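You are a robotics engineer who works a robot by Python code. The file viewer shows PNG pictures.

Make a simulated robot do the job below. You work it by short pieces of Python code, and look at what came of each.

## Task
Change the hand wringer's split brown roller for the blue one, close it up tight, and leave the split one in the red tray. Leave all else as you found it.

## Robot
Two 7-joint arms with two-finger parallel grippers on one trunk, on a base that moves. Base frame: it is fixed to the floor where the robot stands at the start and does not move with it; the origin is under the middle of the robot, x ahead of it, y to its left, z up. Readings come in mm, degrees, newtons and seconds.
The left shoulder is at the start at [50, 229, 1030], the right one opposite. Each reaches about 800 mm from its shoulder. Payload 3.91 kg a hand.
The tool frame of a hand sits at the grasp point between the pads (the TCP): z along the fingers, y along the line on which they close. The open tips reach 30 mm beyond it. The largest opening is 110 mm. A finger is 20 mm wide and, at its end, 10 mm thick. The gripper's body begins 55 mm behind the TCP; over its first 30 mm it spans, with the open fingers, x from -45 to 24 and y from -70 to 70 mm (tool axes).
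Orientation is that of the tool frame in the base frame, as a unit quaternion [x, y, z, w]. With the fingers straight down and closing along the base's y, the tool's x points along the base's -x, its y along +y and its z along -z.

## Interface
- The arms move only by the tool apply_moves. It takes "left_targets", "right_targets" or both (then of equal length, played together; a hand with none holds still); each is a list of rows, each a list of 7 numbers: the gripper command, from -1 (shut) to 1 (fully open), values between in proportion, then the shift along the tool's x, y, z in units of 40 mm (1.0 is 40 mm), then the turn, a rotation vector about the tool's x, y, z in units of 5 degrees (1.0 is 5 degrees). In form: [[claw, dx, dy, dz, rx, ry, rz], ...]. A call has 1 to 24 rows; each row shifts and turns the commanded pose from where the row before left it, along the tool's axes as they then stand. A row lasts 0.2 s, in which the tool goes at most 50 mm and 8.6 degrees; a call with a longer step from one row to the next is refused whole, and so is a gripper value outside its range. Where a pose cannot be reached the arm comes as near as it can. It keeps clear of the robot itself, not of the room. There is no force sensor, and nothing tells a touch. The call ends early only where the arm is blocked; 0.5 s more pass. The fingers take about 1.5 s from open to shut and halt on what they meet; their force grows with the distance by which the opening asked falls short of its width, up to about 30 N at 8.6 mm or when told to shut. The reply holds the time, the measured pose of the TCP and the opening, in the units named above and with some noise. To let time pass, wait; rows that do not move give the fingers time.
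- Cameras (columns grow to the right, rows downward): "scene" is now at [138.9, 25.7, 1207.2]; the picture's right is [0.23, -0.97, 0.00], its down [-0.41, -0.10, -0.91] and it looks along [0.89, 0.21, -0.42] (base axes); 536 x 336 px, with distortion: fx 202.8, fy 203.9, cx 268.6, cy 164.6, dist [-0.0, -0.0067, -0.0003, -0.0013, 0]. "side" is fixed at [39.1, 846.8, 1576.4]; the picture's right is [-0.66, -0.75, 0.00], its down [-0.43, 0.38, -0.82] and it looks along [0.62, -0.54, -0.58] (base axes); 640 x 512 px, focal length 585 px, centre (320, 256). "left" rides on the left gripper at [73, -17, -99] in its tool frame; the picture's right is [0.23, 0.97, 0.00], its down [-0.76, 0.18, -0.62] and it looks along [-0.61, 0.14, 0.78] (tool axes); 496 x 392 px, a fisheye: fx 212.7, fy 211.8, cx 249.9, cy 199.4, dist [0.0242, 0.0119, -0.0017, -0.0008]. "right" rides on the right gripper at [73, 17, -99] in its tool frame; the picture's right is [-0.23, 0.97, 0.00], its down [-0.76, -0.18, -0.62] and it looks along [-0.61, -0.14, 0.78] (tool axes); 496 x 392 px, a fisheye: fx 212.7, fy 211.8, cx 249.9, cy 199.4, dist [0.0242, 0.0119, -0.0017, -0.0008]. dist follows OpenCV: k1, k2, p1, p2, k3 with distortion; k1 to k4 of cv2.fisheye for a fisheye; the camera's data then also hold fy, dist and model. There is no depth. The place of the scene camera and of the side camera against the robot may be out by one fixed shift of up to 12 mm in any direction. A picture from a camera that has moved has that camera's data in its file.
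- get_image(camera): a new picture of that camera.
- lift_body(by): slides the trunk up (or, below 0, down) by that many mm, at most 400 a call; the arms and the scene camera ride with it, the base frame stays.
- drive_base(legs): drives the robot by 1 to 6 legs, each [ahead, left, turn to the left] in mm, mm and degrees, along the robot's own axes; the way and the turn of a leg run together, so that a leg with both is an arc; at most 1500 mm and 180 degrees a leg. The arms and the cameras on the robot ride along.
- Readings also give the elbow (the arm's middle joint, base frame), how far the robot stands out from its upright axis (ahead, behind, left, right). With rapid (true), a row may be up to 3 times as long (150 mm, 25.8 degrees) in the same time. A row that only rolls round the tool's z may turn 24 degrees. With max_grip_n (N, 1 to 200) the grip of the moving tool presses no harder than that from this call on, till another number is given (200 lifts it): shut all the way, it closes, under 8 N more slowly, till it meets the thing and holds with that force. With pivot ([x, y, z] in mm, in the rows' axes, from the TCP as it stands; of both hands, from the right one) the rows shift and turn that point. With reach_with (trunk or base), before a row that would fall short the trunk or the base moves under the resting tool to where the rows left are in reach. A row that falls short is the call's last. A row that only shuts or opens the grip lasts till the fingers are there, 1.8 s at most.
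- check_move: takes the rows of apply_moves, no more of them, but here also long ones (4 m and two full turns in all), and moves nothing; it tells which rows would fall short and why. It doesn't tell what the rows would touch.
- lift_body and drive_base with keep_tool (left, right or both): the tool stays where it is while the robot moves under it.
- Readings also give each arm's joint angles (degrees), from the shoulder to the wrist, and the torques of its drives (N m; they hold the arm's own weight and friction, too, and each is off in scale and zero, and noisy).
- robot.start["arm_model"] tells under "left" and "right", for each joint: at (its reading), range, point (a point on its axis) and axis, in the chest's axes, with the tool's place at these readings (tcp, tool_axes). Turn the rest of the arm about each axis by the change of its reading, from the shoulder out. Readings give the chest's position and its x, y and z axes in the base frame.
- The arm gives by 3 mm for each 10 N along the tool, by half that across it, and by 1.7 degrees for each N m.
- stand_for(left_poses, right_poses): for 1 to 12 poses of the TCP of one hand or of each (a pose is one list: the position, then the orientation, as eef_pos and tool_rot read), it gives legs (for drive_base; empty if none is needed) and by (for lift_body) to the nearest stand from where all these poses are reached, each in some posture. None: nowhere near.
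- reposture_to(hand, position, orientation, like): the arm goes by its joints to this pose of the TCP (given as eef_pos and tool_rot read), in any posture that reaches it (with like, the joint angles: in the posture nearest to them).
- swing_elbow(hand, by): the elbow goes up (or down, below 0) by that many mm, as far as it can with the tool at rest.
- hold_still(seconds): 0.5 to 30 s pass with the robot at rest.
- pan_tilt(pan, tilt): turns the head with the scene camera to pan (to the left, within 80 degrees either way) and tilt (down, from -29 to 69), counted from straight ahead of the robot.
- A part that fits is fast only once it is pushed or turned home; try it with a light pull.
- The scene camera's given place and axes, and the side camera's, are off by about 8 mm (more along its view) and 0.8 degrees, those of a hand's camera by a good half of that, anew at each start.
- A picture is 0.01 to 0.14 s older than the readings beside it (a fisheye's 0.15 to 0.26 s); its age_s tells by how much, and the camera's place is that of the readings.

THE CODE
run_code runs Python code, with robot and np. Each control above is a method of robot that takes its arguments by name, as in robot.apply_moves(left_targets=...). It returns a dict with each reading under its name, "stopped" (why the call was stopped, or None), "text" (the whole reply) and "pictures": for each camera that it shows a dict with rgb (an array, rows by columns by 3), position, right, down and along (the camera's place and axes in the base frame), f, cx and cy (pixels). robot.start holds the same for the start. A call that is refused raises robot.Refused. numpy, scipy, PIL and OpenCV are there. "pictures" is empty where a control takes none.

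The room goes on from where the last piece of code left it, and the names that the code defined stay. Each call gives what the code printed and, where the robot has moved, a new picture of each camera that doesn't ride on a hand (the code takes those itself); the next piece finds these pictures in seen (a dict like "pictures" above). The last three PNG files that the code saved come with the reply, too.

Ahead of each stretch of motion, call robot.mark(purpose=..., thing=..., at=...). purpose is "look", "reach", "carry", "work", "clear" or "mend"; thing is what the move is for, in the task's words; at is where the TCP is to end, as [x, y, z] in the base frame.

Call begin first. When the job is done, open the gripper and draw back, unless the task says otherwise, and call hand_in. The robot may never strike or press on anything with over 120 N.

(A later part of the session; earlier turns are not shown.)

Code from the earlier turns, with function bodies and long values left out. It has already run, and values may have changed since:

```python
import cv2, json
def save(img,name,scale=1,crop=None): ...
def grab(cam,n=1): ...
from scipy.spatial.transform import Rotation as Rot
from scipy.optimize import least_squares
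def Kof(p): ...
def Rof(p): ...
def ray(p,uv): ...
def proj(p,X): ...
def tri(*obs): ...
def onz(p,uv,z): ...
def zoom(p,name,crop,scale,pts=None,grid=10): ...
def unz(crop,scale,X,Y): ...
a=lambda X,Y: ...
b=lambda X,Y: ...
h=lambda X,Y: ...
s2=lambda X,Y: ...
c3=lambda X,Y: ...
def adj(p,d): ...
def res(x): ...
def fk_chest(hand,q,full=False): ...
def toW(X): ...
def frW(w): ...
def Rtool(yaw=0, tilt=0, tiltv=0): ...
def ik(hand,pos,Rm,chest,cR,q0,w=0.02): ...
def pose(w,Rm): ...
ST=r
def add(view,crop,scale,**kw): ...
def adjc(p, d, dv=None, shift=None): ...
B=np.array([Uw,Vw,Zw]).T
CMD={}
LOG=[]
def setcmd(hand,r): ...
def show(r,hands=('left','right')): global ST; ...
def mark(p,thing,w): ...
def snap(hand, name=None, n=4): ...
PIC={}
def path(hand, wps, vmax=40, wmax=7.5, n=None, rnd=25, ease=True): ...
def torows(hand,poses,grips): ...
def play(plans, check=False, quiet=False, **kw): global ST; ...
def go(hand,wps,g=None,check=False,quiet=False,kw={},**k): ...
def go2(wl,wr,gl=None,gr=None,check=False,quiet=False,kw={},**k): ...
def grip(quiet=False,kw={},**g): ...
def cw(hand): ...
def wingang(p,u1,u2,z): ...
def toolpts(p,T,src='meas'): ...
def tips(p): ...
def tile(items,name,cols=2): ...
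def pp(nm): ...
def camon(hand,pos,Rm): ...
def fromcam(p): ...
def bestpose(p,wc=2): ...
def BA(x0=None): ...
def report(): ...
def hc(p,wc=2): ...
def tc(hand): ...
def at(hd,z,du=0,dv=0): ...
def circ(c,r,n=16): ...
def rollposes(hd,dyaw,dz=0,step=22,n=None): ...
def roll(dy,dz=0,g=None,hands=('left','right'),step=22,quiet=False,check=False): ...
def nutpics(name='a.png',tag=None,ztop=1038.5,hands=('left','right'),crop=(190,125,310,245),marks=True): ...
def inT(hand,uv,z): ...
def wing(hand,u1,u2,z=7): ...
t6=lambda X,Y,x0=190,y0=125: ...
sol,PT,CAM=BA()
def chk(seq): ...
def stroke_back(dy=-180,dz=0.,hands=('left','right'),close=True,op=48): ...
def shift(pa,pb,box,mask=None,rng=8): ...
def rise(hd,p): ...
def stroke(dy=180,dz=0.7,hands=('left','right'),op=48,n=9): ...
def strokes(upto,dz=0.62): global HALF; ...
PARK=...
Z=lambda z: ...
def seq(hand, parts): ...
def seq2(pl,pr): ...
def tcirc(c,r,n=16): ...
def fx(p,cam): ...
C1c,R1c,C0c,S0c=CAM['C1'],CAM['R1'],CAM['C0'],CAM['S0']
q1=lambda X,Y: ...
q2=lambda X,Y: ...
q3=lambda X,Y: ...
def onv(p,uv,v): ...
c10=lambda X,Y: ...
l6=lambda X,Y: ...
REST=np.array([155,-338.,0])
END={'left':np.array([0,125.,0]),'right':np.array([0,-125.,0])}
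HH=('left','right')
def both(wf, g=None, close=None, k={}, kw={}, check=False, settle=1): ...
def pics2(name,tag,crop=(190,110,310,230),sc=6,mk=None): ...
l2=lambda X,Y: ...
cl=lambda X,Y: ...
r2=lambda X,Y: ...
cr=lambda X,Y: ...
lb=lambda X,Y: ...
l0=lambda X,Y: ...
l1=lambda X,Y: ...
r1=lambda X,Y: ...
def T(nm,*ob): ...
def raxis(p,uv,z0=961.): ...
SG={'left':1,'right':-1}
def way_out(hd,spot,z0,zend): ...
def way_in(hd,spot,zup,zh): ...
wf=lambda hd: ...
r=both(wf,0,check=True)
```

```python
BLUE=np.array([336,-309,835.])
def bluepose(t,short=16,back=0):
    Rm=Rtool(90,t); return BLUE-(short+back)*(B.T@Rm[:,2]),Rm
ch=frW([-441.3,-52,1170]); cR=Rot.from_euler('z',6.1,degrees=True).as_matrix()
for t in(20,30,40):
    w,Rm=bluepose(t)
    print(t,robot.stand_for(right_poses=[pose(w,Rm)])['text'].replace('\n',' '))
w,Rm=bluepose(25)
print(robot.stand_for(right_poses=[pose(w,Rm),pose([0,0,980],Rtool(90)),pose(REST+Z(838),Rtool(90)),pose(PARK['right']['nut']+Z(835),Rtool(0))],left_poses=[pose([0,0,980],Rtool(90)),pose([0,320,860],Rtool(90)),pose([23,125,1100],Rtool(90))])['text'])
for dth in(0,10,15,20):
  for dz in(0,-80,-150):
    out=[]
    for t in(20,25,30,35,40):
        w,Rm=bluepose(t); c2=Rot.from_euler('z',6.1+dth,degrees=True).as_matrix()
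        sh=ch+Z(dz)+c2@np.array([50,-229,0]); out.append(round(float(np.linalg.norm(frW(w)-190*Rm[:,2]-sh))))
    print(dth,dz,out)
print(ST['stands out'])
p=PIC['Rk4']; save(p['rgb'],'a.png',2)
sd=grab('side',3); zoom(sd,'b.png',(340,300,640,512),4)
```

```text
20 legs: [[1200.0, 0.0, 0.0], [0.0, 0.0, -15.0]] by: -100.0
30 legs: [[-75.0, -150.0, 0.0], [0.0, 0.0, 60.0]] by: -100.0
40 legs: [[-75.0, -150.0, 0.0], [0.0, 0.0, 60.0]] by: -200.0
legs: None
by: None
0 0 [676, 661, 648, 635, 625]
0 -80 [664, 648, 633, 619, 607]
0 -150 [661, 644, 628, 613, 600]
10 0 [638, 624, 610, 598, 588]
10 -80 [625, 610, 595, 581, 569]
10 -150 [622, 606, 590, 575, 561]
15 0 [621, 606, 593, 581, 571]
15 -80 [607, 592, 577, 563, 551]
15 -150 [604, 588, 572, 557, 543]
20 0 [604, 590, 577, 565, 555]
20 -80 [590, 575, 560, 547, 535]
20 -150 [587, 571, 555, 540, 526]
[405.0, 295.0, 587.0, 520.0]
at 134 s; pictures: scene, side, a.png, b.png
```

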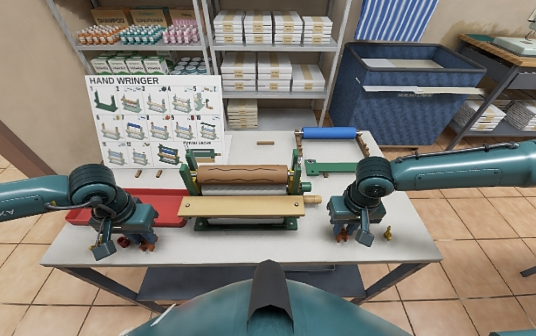

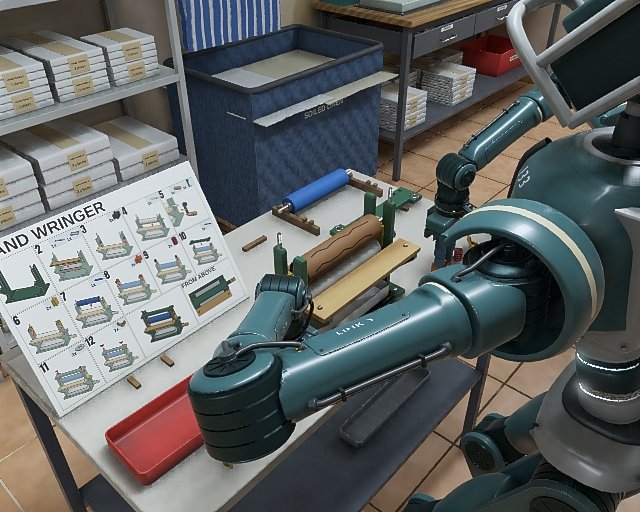

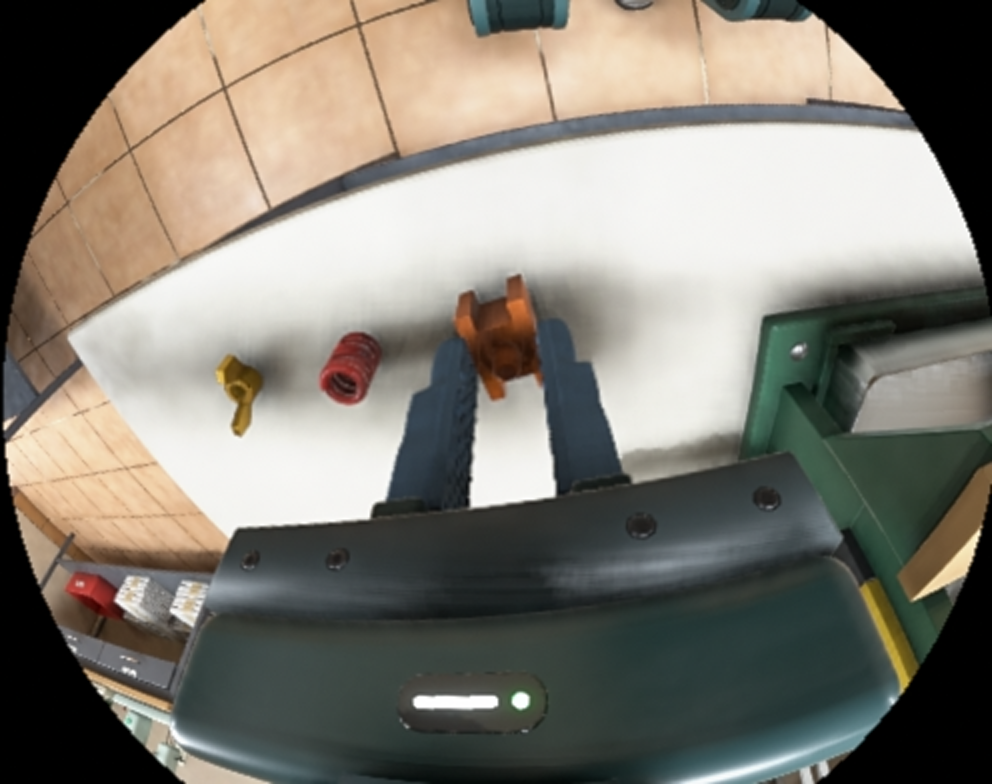

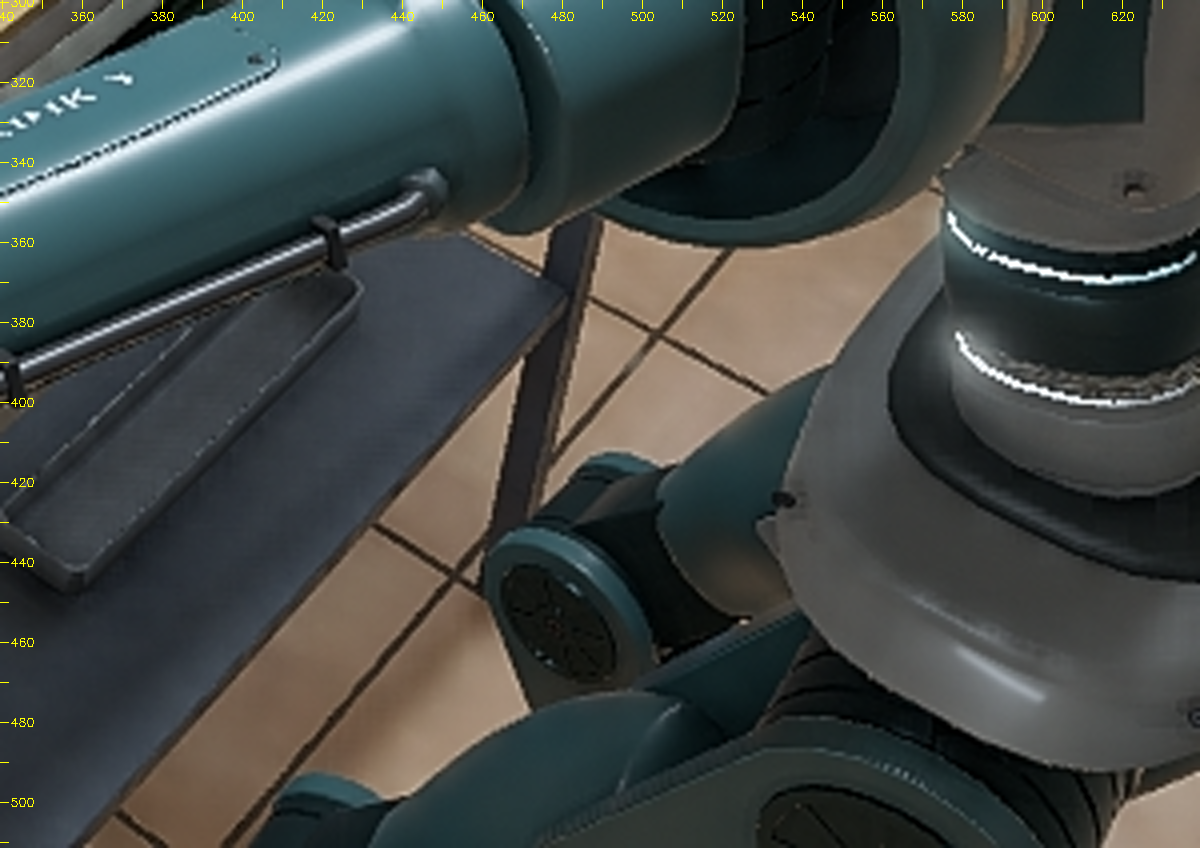

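```python
print('knee L',toW(tri((CAM['L1'],h(578,110)),(CAM['R1'],h(706,98)))[0]),'knee R',toW(tri((CAM['L1'],h(412,90)),(CAM['R1'],h(533,135)))[0]))
def trayline(z,u0,u1,v0,v1): return [frW([u,v,z]) for u in(u0,u1) for v in np.linspace(v0+12,v1-12,9)]+[frW([u,v,z]) for v in(v0,v1) for u in np.linspace(u0+12,u1-12,4)]
TL=trayline(832,-53,57,160,483)
tile([(CAM['L1'],(220,110,350,190),6,proj(CAM['L1'],TL)),(CAM['L2'],(190,95,310,235),5,proj(CAM['L2'],TL)),(S0c,(95,320,305,495),3.7,proj(S0c,TL)),(C1c,(60,175,200,240),5.5,proj(C1c,TL))],'a.png')
```

```text
knee L [-279.5   84.4  469.7] knee R [-285.6 -202.1  456.2]
at 134 s; pictures: a.png
```

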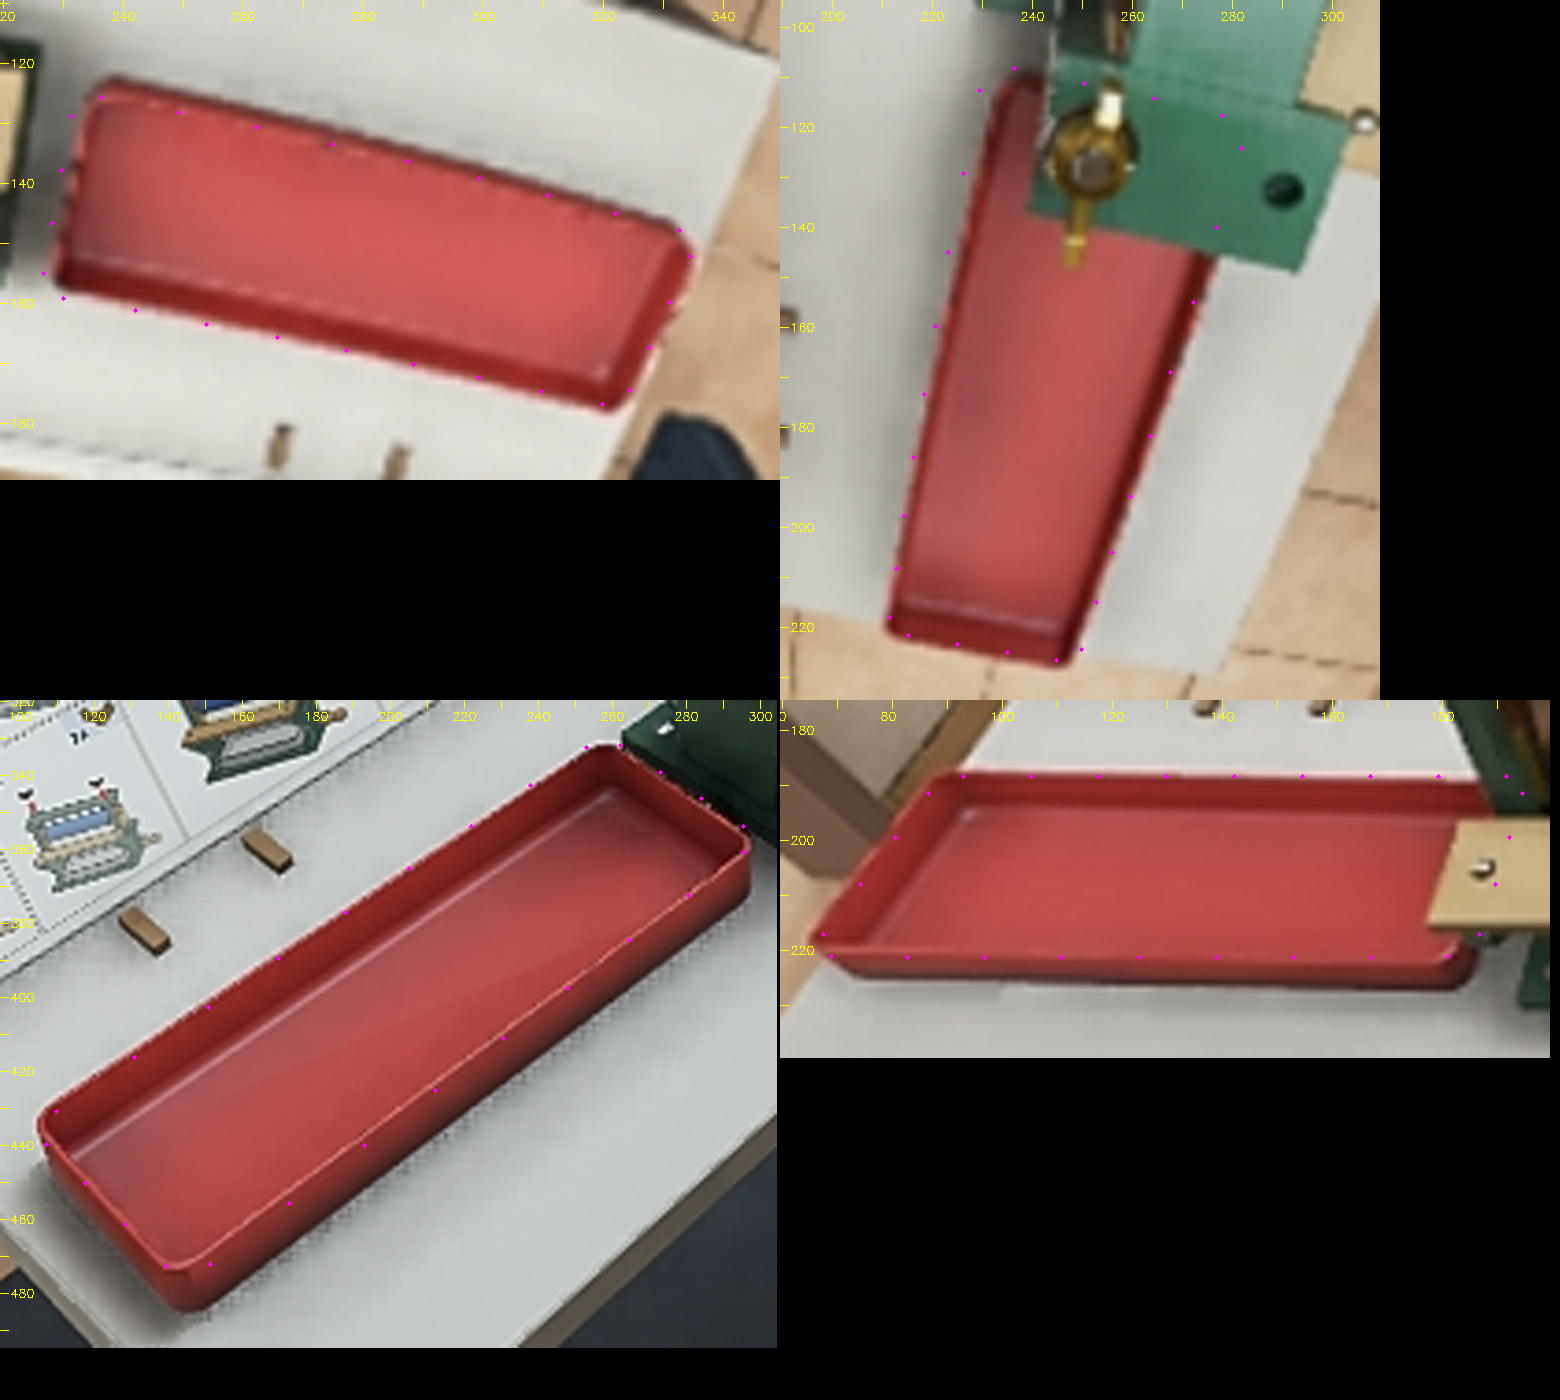

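```python
pl=[([(PARK['left']['block']+Z(905),Rtool(0)),([-70,215,1085],Rtool(25)),([-5,50,1110],Rtool(80)),([0,0,1075],Rtool(90)),([0,0,1025],Rtool(90))],dict(rnd=35))]
pr=[([(PARK['right']['block']+Z(905),Rtool(0)),([-20,-300,990],Rtool(30,8)),([215,-309,980],Rtool(90,28))],{})]
ol,orr=seq2(pl,pr); print(len(ol))
gl=[24]*3+[70]*(len(ol)-3); gr=[24]*3+[64]*(len(ol)-3)
r=play({'left':(ol,gl),'right':(orr,gr)},check=True)
if 'every row' in r['text']:
    mark('reach','split brown roller',[0,0,976])
    play({'left':(ol,gl),'right':(orr,gr)})
    p=snap('left','Lr0'); zoom(p,'a.png',(100,0,400,300),3.5,proj(hc(p),[frW([s*23,v,961]) for s in(-1,1) for v in(-104,-60,-20,20,60,104)]))
    p=snap('right','Rr0'); save(p['rgb'],'b.png',2.5)
```

```text
18
every row is in reach
left W [  -0.1    0.5 1025.1] err [-0.1  0.5  0.1] [-0.08  0.09 -0.3 ] w 69.6 q [104  24 -99  99 -78  85 -17] tq [15.86, 0.08, 7.15, -1.5, -0.06, 0.03, -0.03]
right W [ 215.1 -309.1  978.6] err [ 0.1 -0.1 -1.4] [0.01 0.05 0.07] w 63.6 q [ 100   35 -112   70   86  -54  -51] tq [17.35, -1.31, 7.03, -1.61, -0.16, 0.33, 0.04]
t 138.6 chest [-440.4  -50.6 1171.5]
at 139 s; pictures: scene, side, a.png, b.png
```

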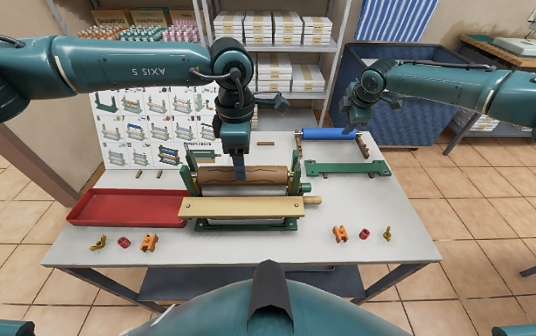

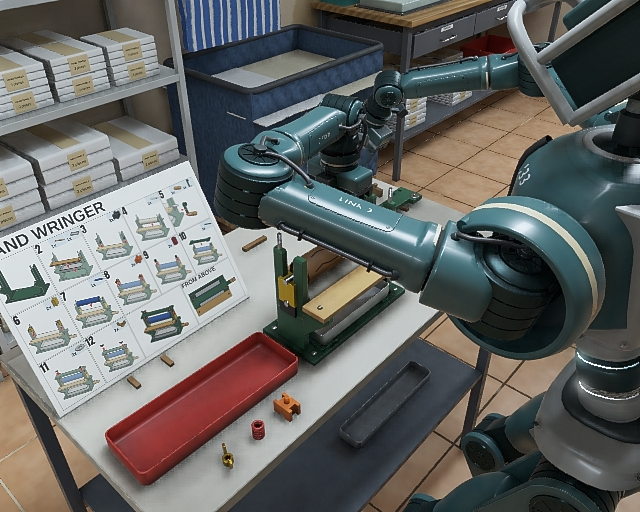

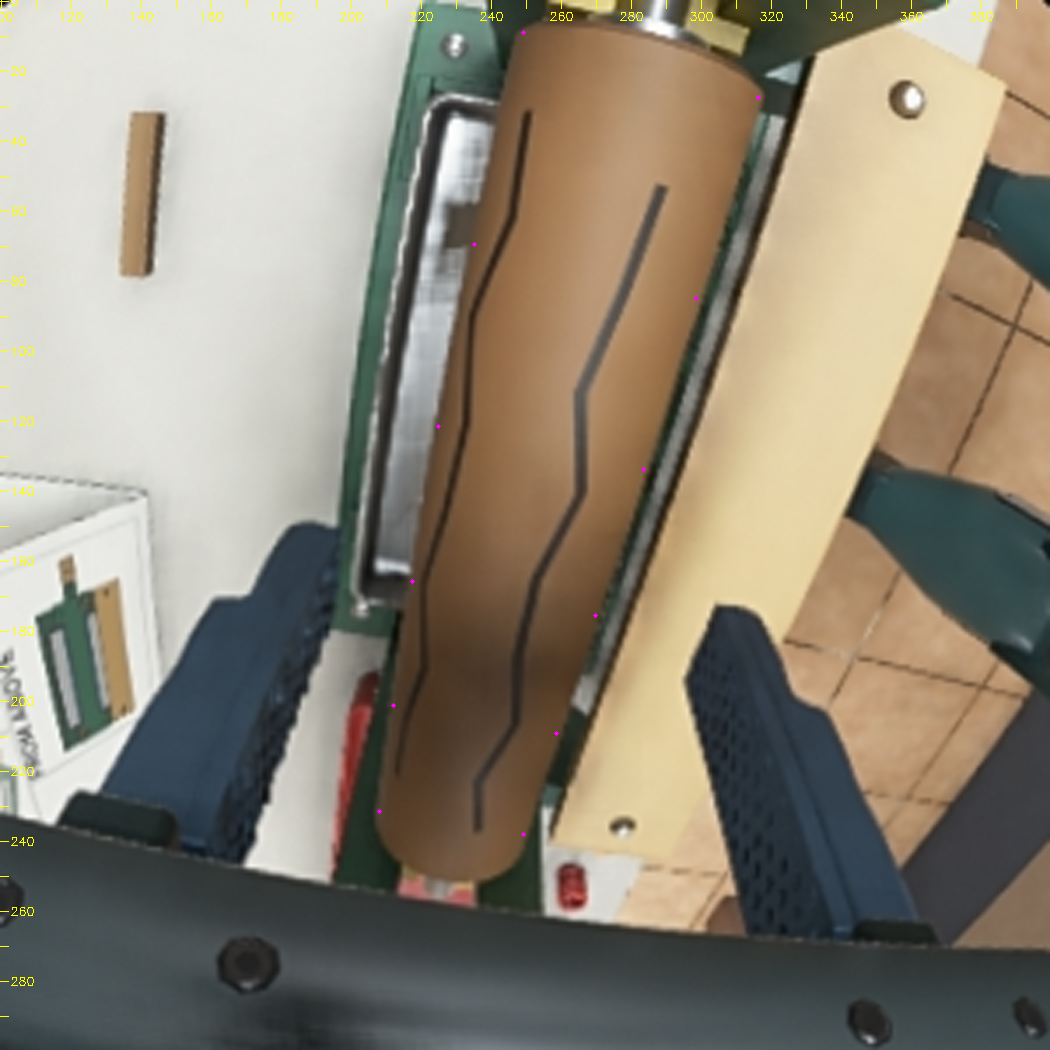

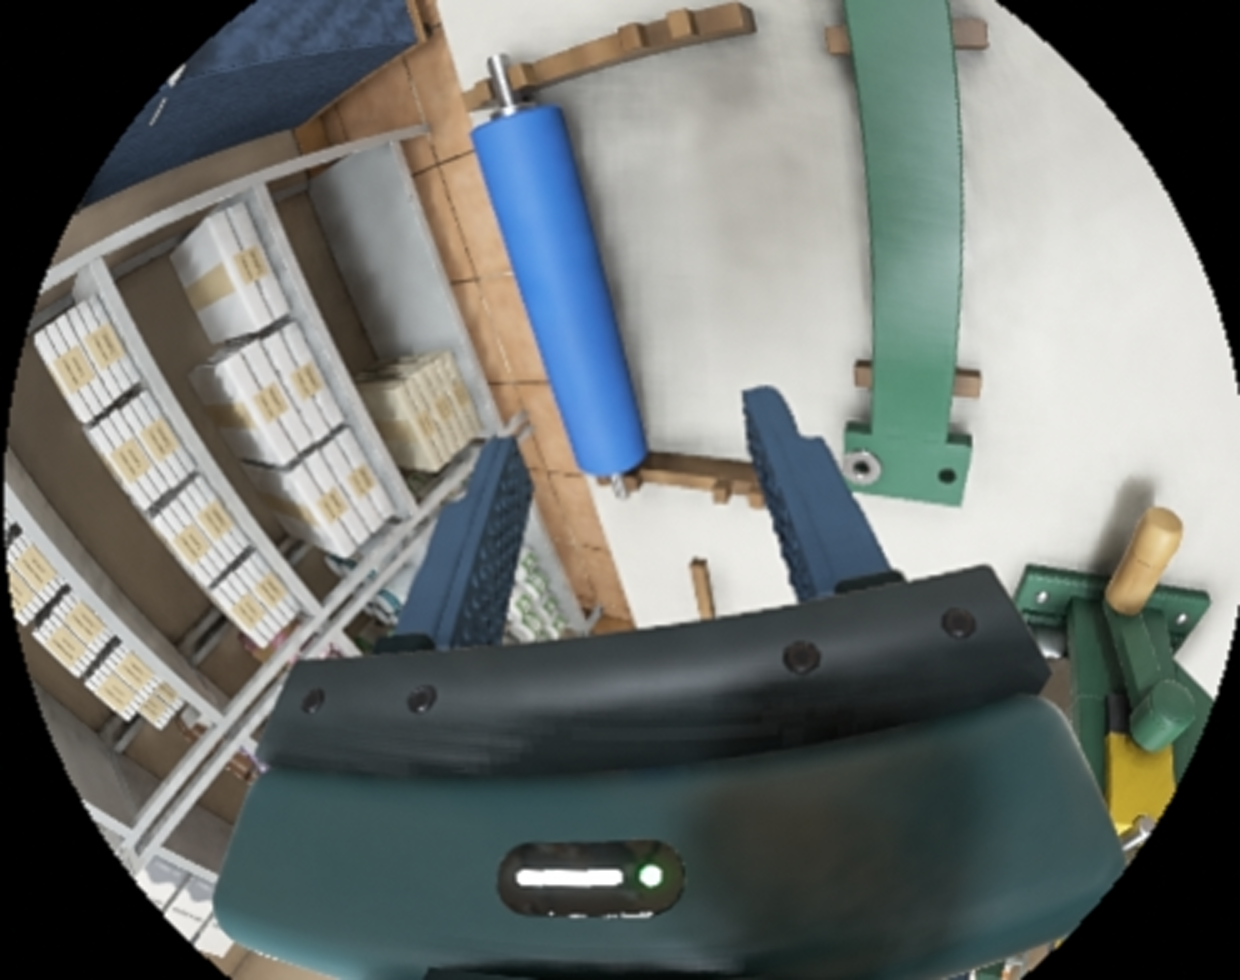

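```python
ps=path('left',[([0,0,976],Rtool(90))],vmax=20)
play({'left':(ps+[ps[-1]]*2,[66]*(len(ps)+1)+[0])})
pa=snap('left','Lr1')
mark('carry','split brown roller',[1,324,844])
go('left',[([0,0,1005],Rtool(90))],0,vmax=8)
pb=snap('left','Lr2'); sc=grab('scene',4)
tile([(pa,(130,0,380,280),2.8,None),(pb,(130,0,380,280),2.8,None)],'a.png'); zoom(sc,'b.png',(160,120,330,220),8)
```

```text
left W [ -0.7   0.2 976.4] err [-0.7  0.2  0.4] [-0.08  0.09 -0.14] w 47.2 q [  99   24 -102   99  -83   81  -16] tq [15.28, -0.48, 6.94, -1.09, -0.07, -0.04, 0.02]
t 141.1 chest [-440.4  -50.6 1171.5]
left W [  -0.3    0.9 1005.5] err [-0.3  0.9  0.5] [-0.07  0.25 -0.3 ] w 47.2 q [ 102   24 -100   99  -80   84  -16] tq [18.47, -0.2, 9.48, -1.99, -0.04, -0.02, -0.01]
t 142.6 chest [-440.   -50.6 1171.5]
at 143 s; pictures: scene, side, a.png, b.png
```

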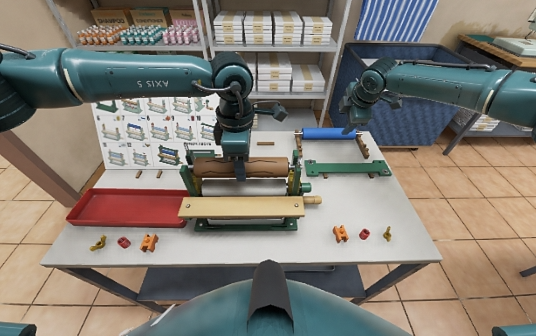

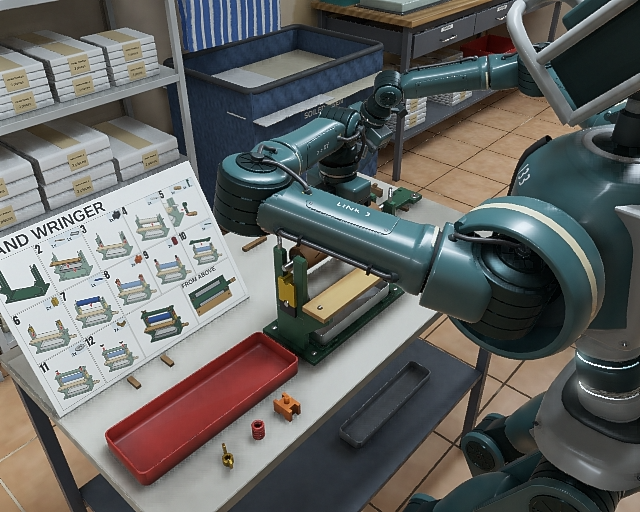

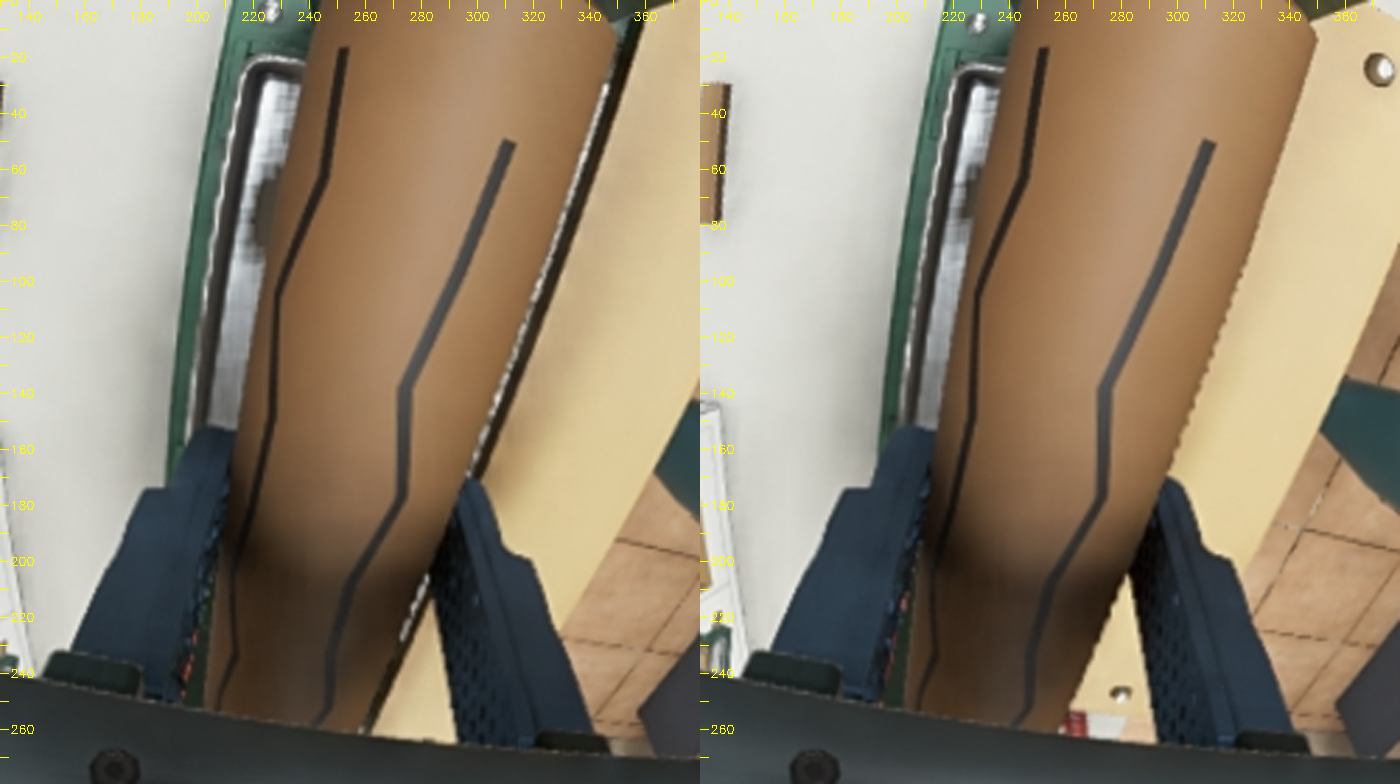

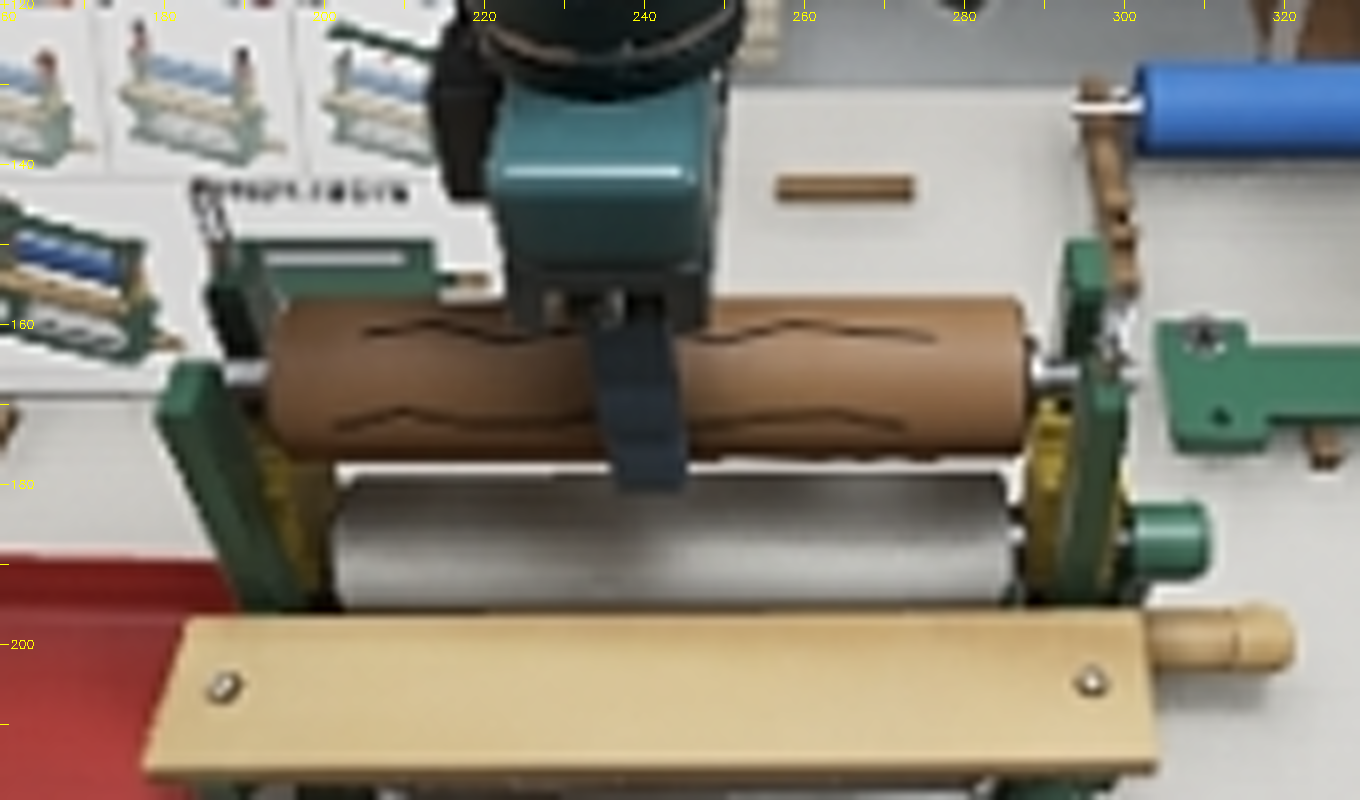

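```python
ps=seq('left',[([([0,0,1112],Rtool(90)),([1,324,1105],Rtool(89)),([1,324,872],Rtool(88.7))],dict(rnd=28,vmax=36))])
r=play({'left':(ps,0)},check=True)
if 'every row' in r['text']:
    play({'left':(ps,0)})
    p=snap('left','Lr3'); sd=grab('side',3); sc=grab('scene',3)
    tile([(p,(130,0,380,280),2.8,None),(sc,(50,140,200,260),5,None)],'a.png')
```

```text
every row is in reach
left W [  1.3 323.8 871.8] err [ 0.3 -0.2 -0.2] [-0.15  0.17 -0.14] w 47.2 q [  88   68 -107   98  -94   71  -60] tq [14.82, -0.69, 9.06, 0.62, -0.06, 0.04, 0.03]
t 147.9 chest [-441.   -52.4 1171.5]
at 148 s; pictures: scene, side, a.png
```

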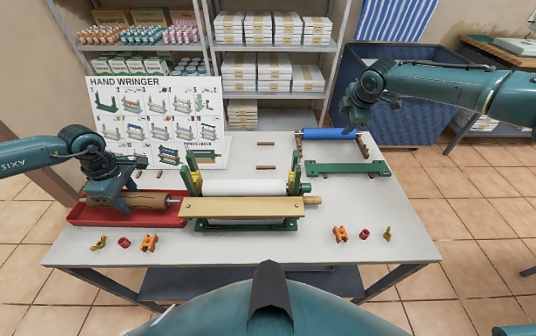

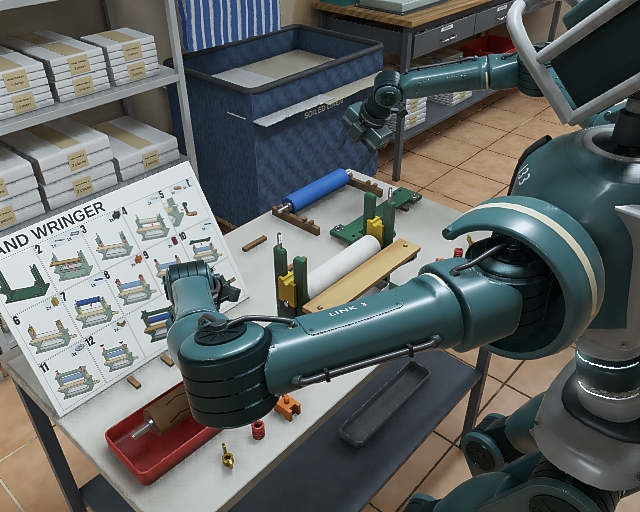

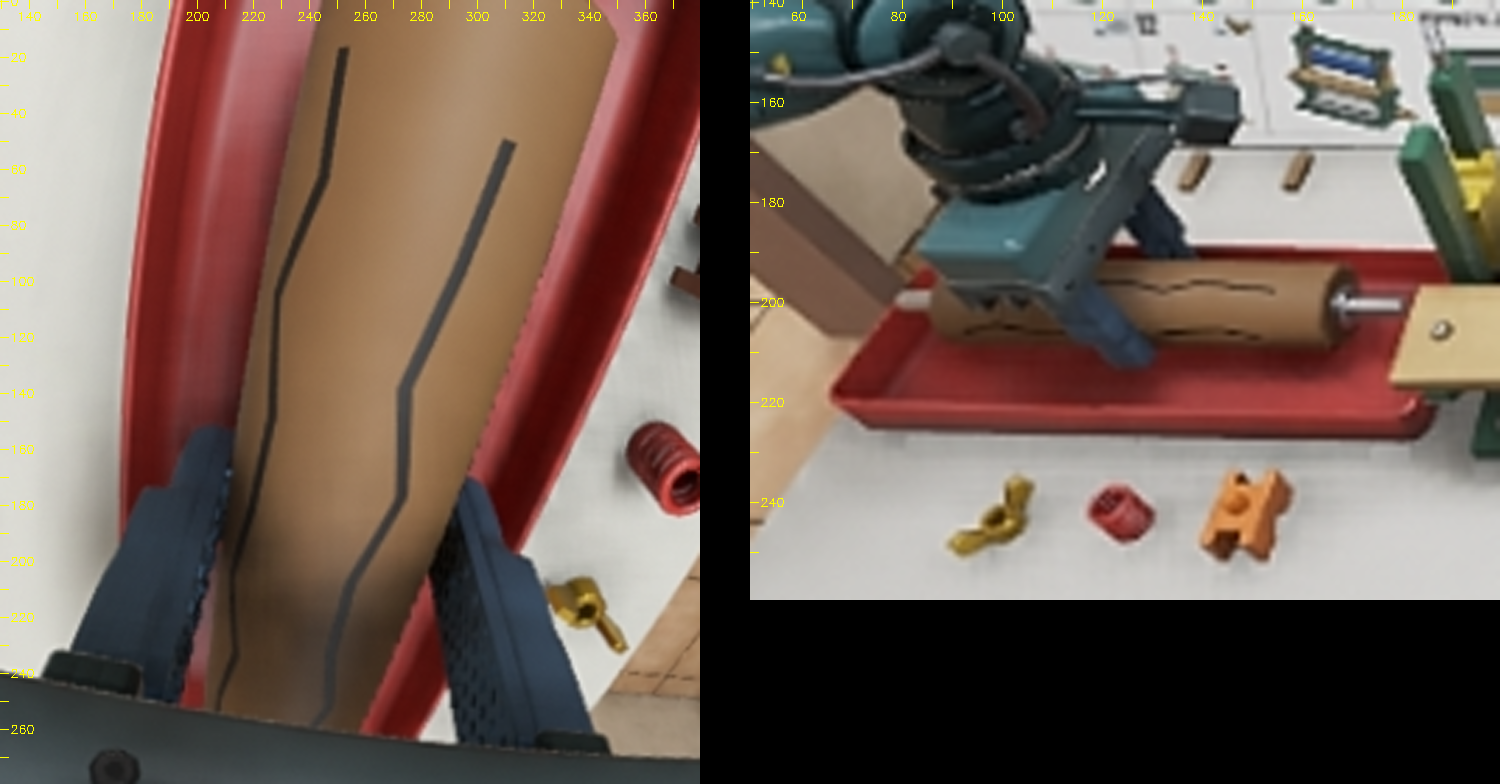

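```python
ps=path('left',[([1,324,844],Rtool(88.7))],vmax=9)
play({'left':(ps+[ps[-1]]*2,[0]*(len(ps)+1)+[58])})
p=snap('left','Lr4'); print(shift(PIC['Lr3'],p,(260,40,320,150)))
mark('clear','split brown roller',PARK['left']['block']+Z(930))
ps=path('left',[([1,324,925],Rtool(88.7)),([-60,290,945],Rtool(40)),(PARK['left']['block']+Z(930),Rtool(0))],rnd=30)
play({'left':(ps,[58]*4+[24]*(len(ps)-4))})
p=snap('left','Lw0'); p2=snap('right','Rr0b')
sc=grab('scene',4); PIC['Cw0']=sc; zoom(sc,'a.png',(50,110,410,270),4)
```

```text
left W [ -0.3 323.8 844.6] err [-1.3 -0.2  0.6] [-0.16  0.01 -0.14] w 58.2 q [  84   67 -108   96  -95   67  -60] tq [10.96, -0.08, 6.39, 0.01, -0.07, -0.1, 0.0]
t 150.2 chest [-441.5  -52.7 1171.5]
(array([-2.4, -1.2]), np.float32(7.4189253))
left W [-102.   245.9  931.2] err [1.  0.9 1.2] [ 0.01  0.23 -0.53] w 24.0 q [  97   76 -108  129  -96   80 -126] tq [7.63, -1.58, 5.83, 0.2, 0.01, 0.05, 0.03]
t 153.9 chest [-441.3  -52.  1167.9]
at 154 s; pictures: scene, side, a.png
```

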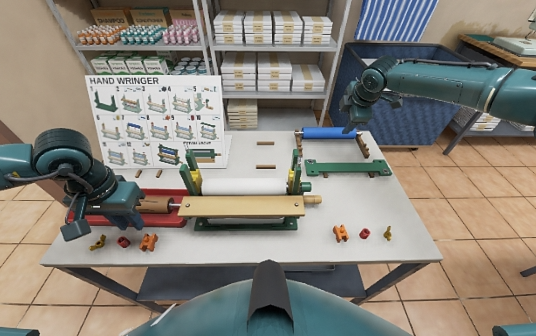

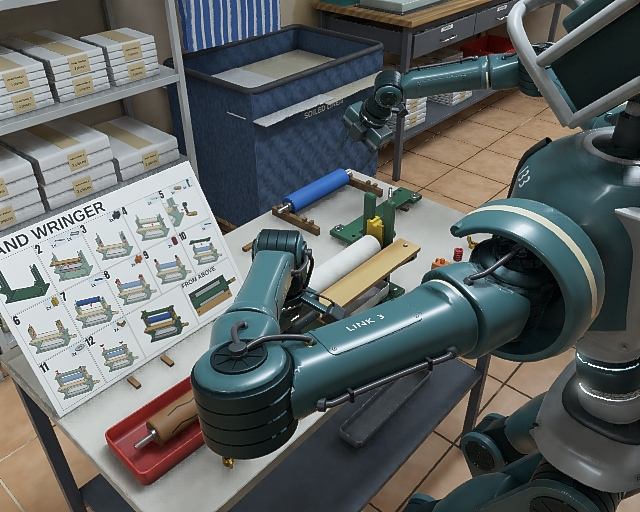

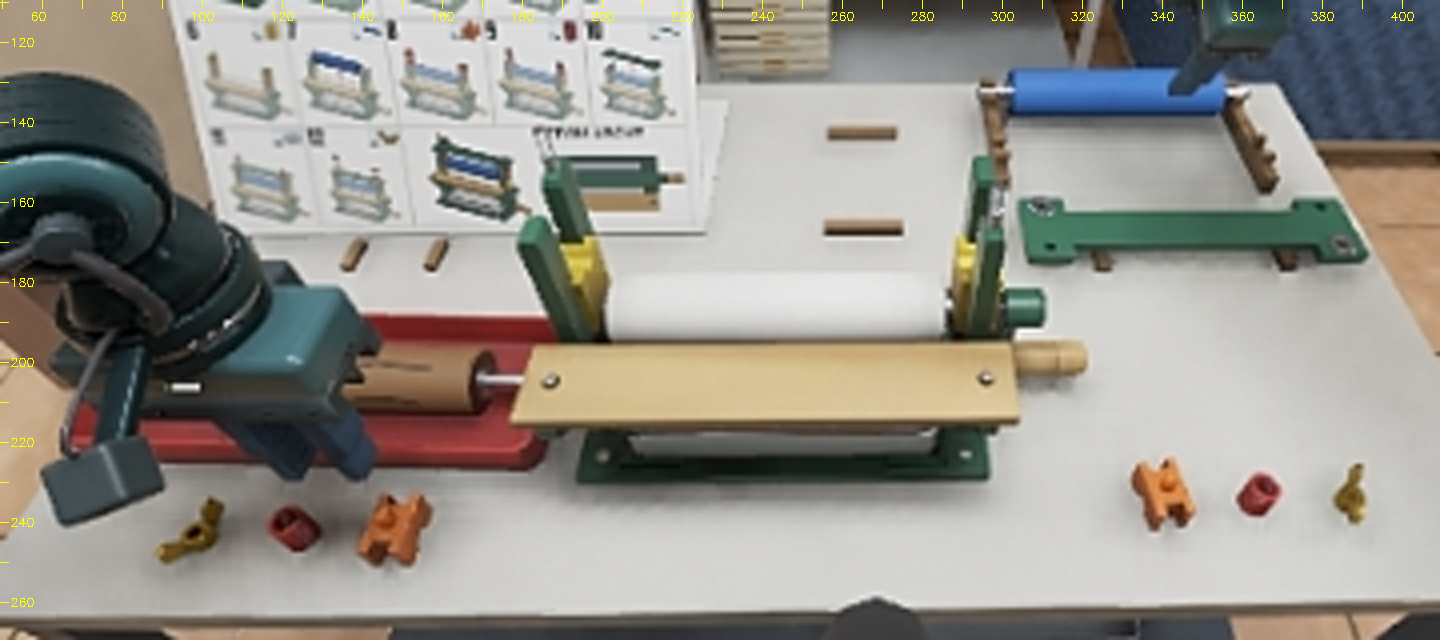

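```python
def blue_edge(p,box=None):
    im=p['rgb'].astype(float); s=(im[...,2]-im[...,0])/(im.sum(2)+30)*3
    m=((im[...,2]>120)&(s>0.55)).astype(np.uint8)
    n,lab,st,_=cv2.connectedComponentsWithStats(m); 
    return m,lab,st
def cylres(p,uv,A,Bq,r):
    # signed distance of each ray from the axis, less r
    d=ray(p,uv); ax=(Bq-A)/np.linalg.norm(Bq-A); n=np.cross(d,ax); n/=np.linalg.norm(n,axis=1)[:,None]
    return np.abs(n@(p['position']-A))-r
def edges_along(p,A,Bq,r,ts,feat,w=6):
    # sub-pixel silhouette points near the predicted ones
    out=[]; F=feat(p['rgb'].astype(np.float32)); ax=(Bq-A)/np.linalg.norm(Bq-A)
    for t in ts:
        c=A+(Bq-A)*t; e=c-p['position']; e-=ax*(e@ax); D=np.linalg.norm(e); e/=D; s=np.cross(ax,e)
        for sg in(-1,1):
            nrm=sg*s*np.sqrt(1-(r/D)**2)-e*r/D; u0=proj(p,c+r*nrm); tg=proj(p,c+r*nrm+ax*3)-u0; nn=np.array([-tg[1],tg[0]])/np.linalg.norm(tg)
            if nn@(u0-proj(p,c))<0: nn=-nn
            ss=np.arange(-w,w+.01,.25); P=u0+ss[:,None]*nn
            if P.min()<2 or P[:,0].max()>F.shape[1]-3 or P[:,1].max()>F.shape[0]-3: continue
            v=cv2.remap(F,P[:,0].astype(np.float32)[None],P[:,1].astype(np.float32)[None],cv2.INTER_LINEAR)[0]
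            g=-np.gradient(np.convolve(np.pad(v,3,'edge'),np.ones(7)/7,'valid')); k=g.argmax()
            if g[k]>3 and 2<k<len(g)-3:
                ww=np.clip(g-g[k]*.5,0,None)*(np.abs(np.arange(len(g))-k)<8); out.append(u0+nn*(ss@ww/ww.sum()))
    return np.array(out)
fblue=lambda im:np.ascontiguousarray(im[...,2]-im[...,0])
Rr0=hc(PIC['Rr0b']); Lb0=hc(PIC['Lb0'])
def fitblue(cams,x0,ts=np.linspace(.06,.94,15),feat=fblue):
    x=np.array(x0,float)
    for it in range(3):
        ends=lambda x:(frW([x[0],x0[5]-104,x[1]]),frW([x[2],x0[5]+104,x[3]]))
        E=[edges_along(c,*ends(x),x[4],ts,feat,w=5 if it==0 else 3) for c,_ in cams]
        s=least_squares(lambda y:np.concatenate([cylres(c,e,*ends(y),y[4])/sg for (c,sg),e in zip(cams,E) if len(e)>1]+[[(y[4]-23.7)/.5]]),x[:5],loss='soft_l1'); x[:5]=s.x
    print('axis u,z right end',x[:2],'left end',x[2:4],'r',round(x[4],2),[ (len(e),np.round(np.median(np.abs(cylres(c,e,*ends(x),x[4]))),2)) for (c,_),e in zip(cams,E) if len(e)>1]); return x,E
xb,E=fitblue([(Rr0,.7),(CAM['R1'],2),(CAM['C1'],2),(CAM['S0'],2),(Lb0,2)],[336,835,336,835,23.7,-309])
tile([(Rr0,(170,10,290,210),5,E[0]),(Lb0,(0,160,120,230),5,E[4])],'a.png')
print(onz(Rr0,h(495,57),835)@np.eye(3), toW(onz(Rr0,h(495,57),836)),toW(onz(Rr0,h(622,494),836)))
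```

```text
axis u,z right end [318.3 850.8] left end [321.4 847.3] r 21.24 [(30, np.float64(0.15)), (30, np.float64(1.83)), (30, np.float64(0.9)), (30, np.float64(0.72)), (30, np.float64(0.53))]
[1076.5 -164.   835. ] [ 329.8 -446.6  836. ] [ 330.5 -175.7  836. ]
at 154 s; pictures: a.png
```

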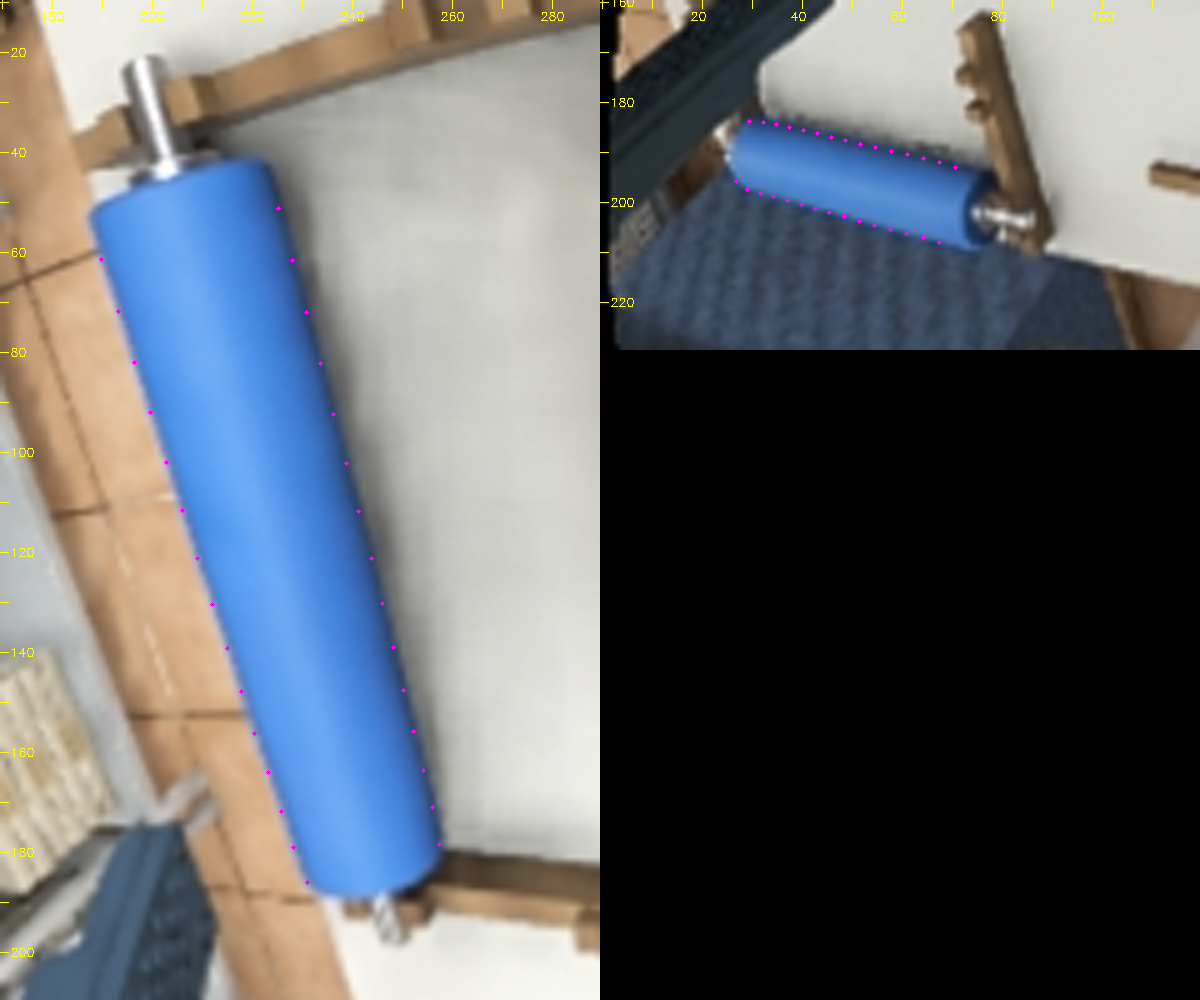

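```python
BLUE=np.array([334,-311,833.])
mark('reach','blue roller',bluepose(25,17)[0])
r=robot.drive_base(legs=[[0,0,20]],keep_tool='both'); print(r['text']); show(r)
pl=snap('left','Lw1'); pr=snap('right','Rr1')
print(shift(PIC['Lw0'],pl,(225,110,275,150)),shift(PIC['Rr0b'],pr,(180,15,235,60)),shift(PIC['Rr0b'],pr,(335,160,395,210)))
```

```text
time: 157.4
left_eef_pos: [559.6, 471.4, 931.4]
left_tool_rot: [-0.063, 0.998, 0.001, 0.0]
left_width: 24.0
left_joint angles: [94.0, 44.6, -104.1, 111.9, -91.6, 78.6, -131.9]
left_joint torques: [13.13, -0.61, 6.55, 0.33, -0.06, -0.01, 0.03]
left_elbow: [327.1, 651.6, 1183.3]
right_eef_pos: [946.0, -37.1, 978.2]
right_tool_rot: [0.728, -0.641, 0.16, -0.183]
right_width: 63.6
right_joint angles: [107.0, 70.6, -115.9, 93.1, 74.5, -59.3, -42.8]
right_joint torques: [10.82, -3.77, 8.3, -1.36, -0.03, 0.42, -0.04]
right_elbow: [645.0, -253.9, 1196.4]
trunk travel left (down, up): [-390.0, 113.0]
robot x, y, heading: [262.7, 134.3, 26.4]
stands out: [587.0, 295.0, 497.0, 578.0]
chest position: [263.3, 136.0, 1171.2]
chest axes: [[0.8956, 0.4448, 0.0], [-0.4448, 0.8956, 0.0], [0.0, 0.0, 1.0]]
head pan, tilt: [0.0, 45.1]
left W [-105.6  246.4  931.4] err [-2.6  1.4  1.4] [ 0.11 -0.01  0.27] w 24.0 q [  94   45 -104  112  -92   79 -132] tq [13.13, -0.61, 6.55, 0.33, -0.06, -0.01, 0.03]
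right W [ 216.4 -305.1  978.2] err [ 1.4  3.9 -1.8] [ 0.09 -0.14  0.35] w 63.6 q [ 107   71 -116   93   74  -59  -43] tq [10.82, -3.77, 8.3, -1.36, -0.03, 0.42, -0.04]
t 157.4 chest [-440.3  -50.6 1171.2]
(array([-3. ,  0.9]), np.float32(8.238695)) (array([ 1.2, -3.9]), np.float32(5.839398)) (array([ 0.8, -1.4]), np.float32(14.329693))
at 157 s; pictures: scene, side
```

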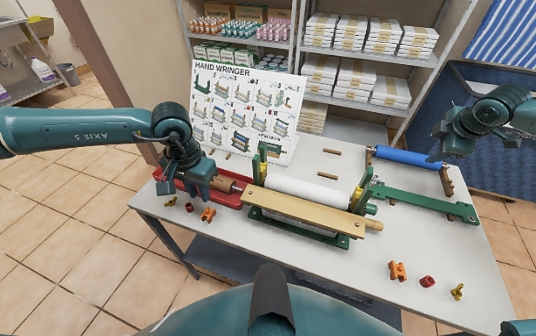

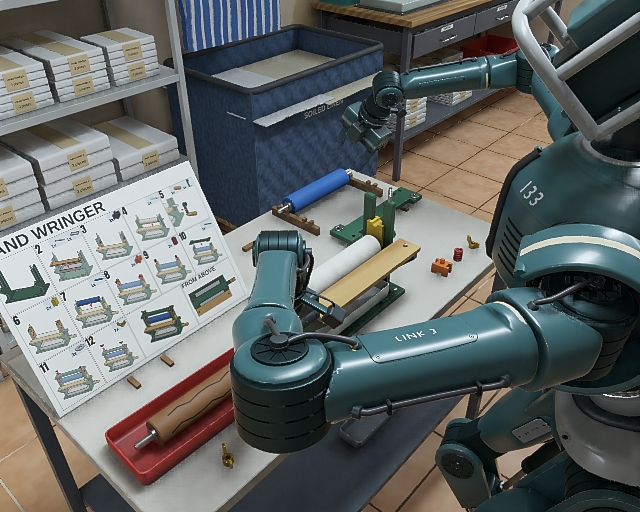

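```python
Rz=Rot.from_euler('z',0.33,degrees=True).as_matrix(); c0=frW([-441,-52,0])
for hd in HH: CMD[hd]=(c0+Rz@(CMD[hd][0]-c0),Rz@CMD[hd][1])
NLOG=len(LOG)
w,Rm=bluepose(25,17,48); w2,_=bluepose(25,17,0)
play({'right':(path('right',[(w,Rm),(w2,Rm)]),64)},check=True)
go('right',[(w,Rm)],64,vmax=28)
Rr2=hc(snap('right','Rr2')); Rr1=hc(PIC['Rr1'],wc=0)
xb,E=fitblue([(Rr2,.5),(Rr0,.7),(CAM['C1'],2),(CAM['S0'],2)],[334,833,334,833,23,-311])
zoom(Rr2,'a.png',(120,0,380,280),4,E[0])
```

```text
every row is in reach
right W [ 306.3 -310.4  891.4] err [-0.2  0.6 -0.5] [ 0.22 -0.21  0.24] w 63.6 q [  89   52 -112   56   90  -48  -62] tq [15.32, 0.21, 6.22, -1.8, -0.08, 0.47, 0.03]
t 159.3 chest [-440.3  -50.6 1171.2]
axis u,z right end [326.2 842.6] left end [326.7 841.9] r 21.58 [(30, np.float64(0.22)), (30, np.float64(0.93)), (30, np.float64(0.69)), (30, np.float64(1.78))]
at 159 s; pictures: scene, side, a.png
```

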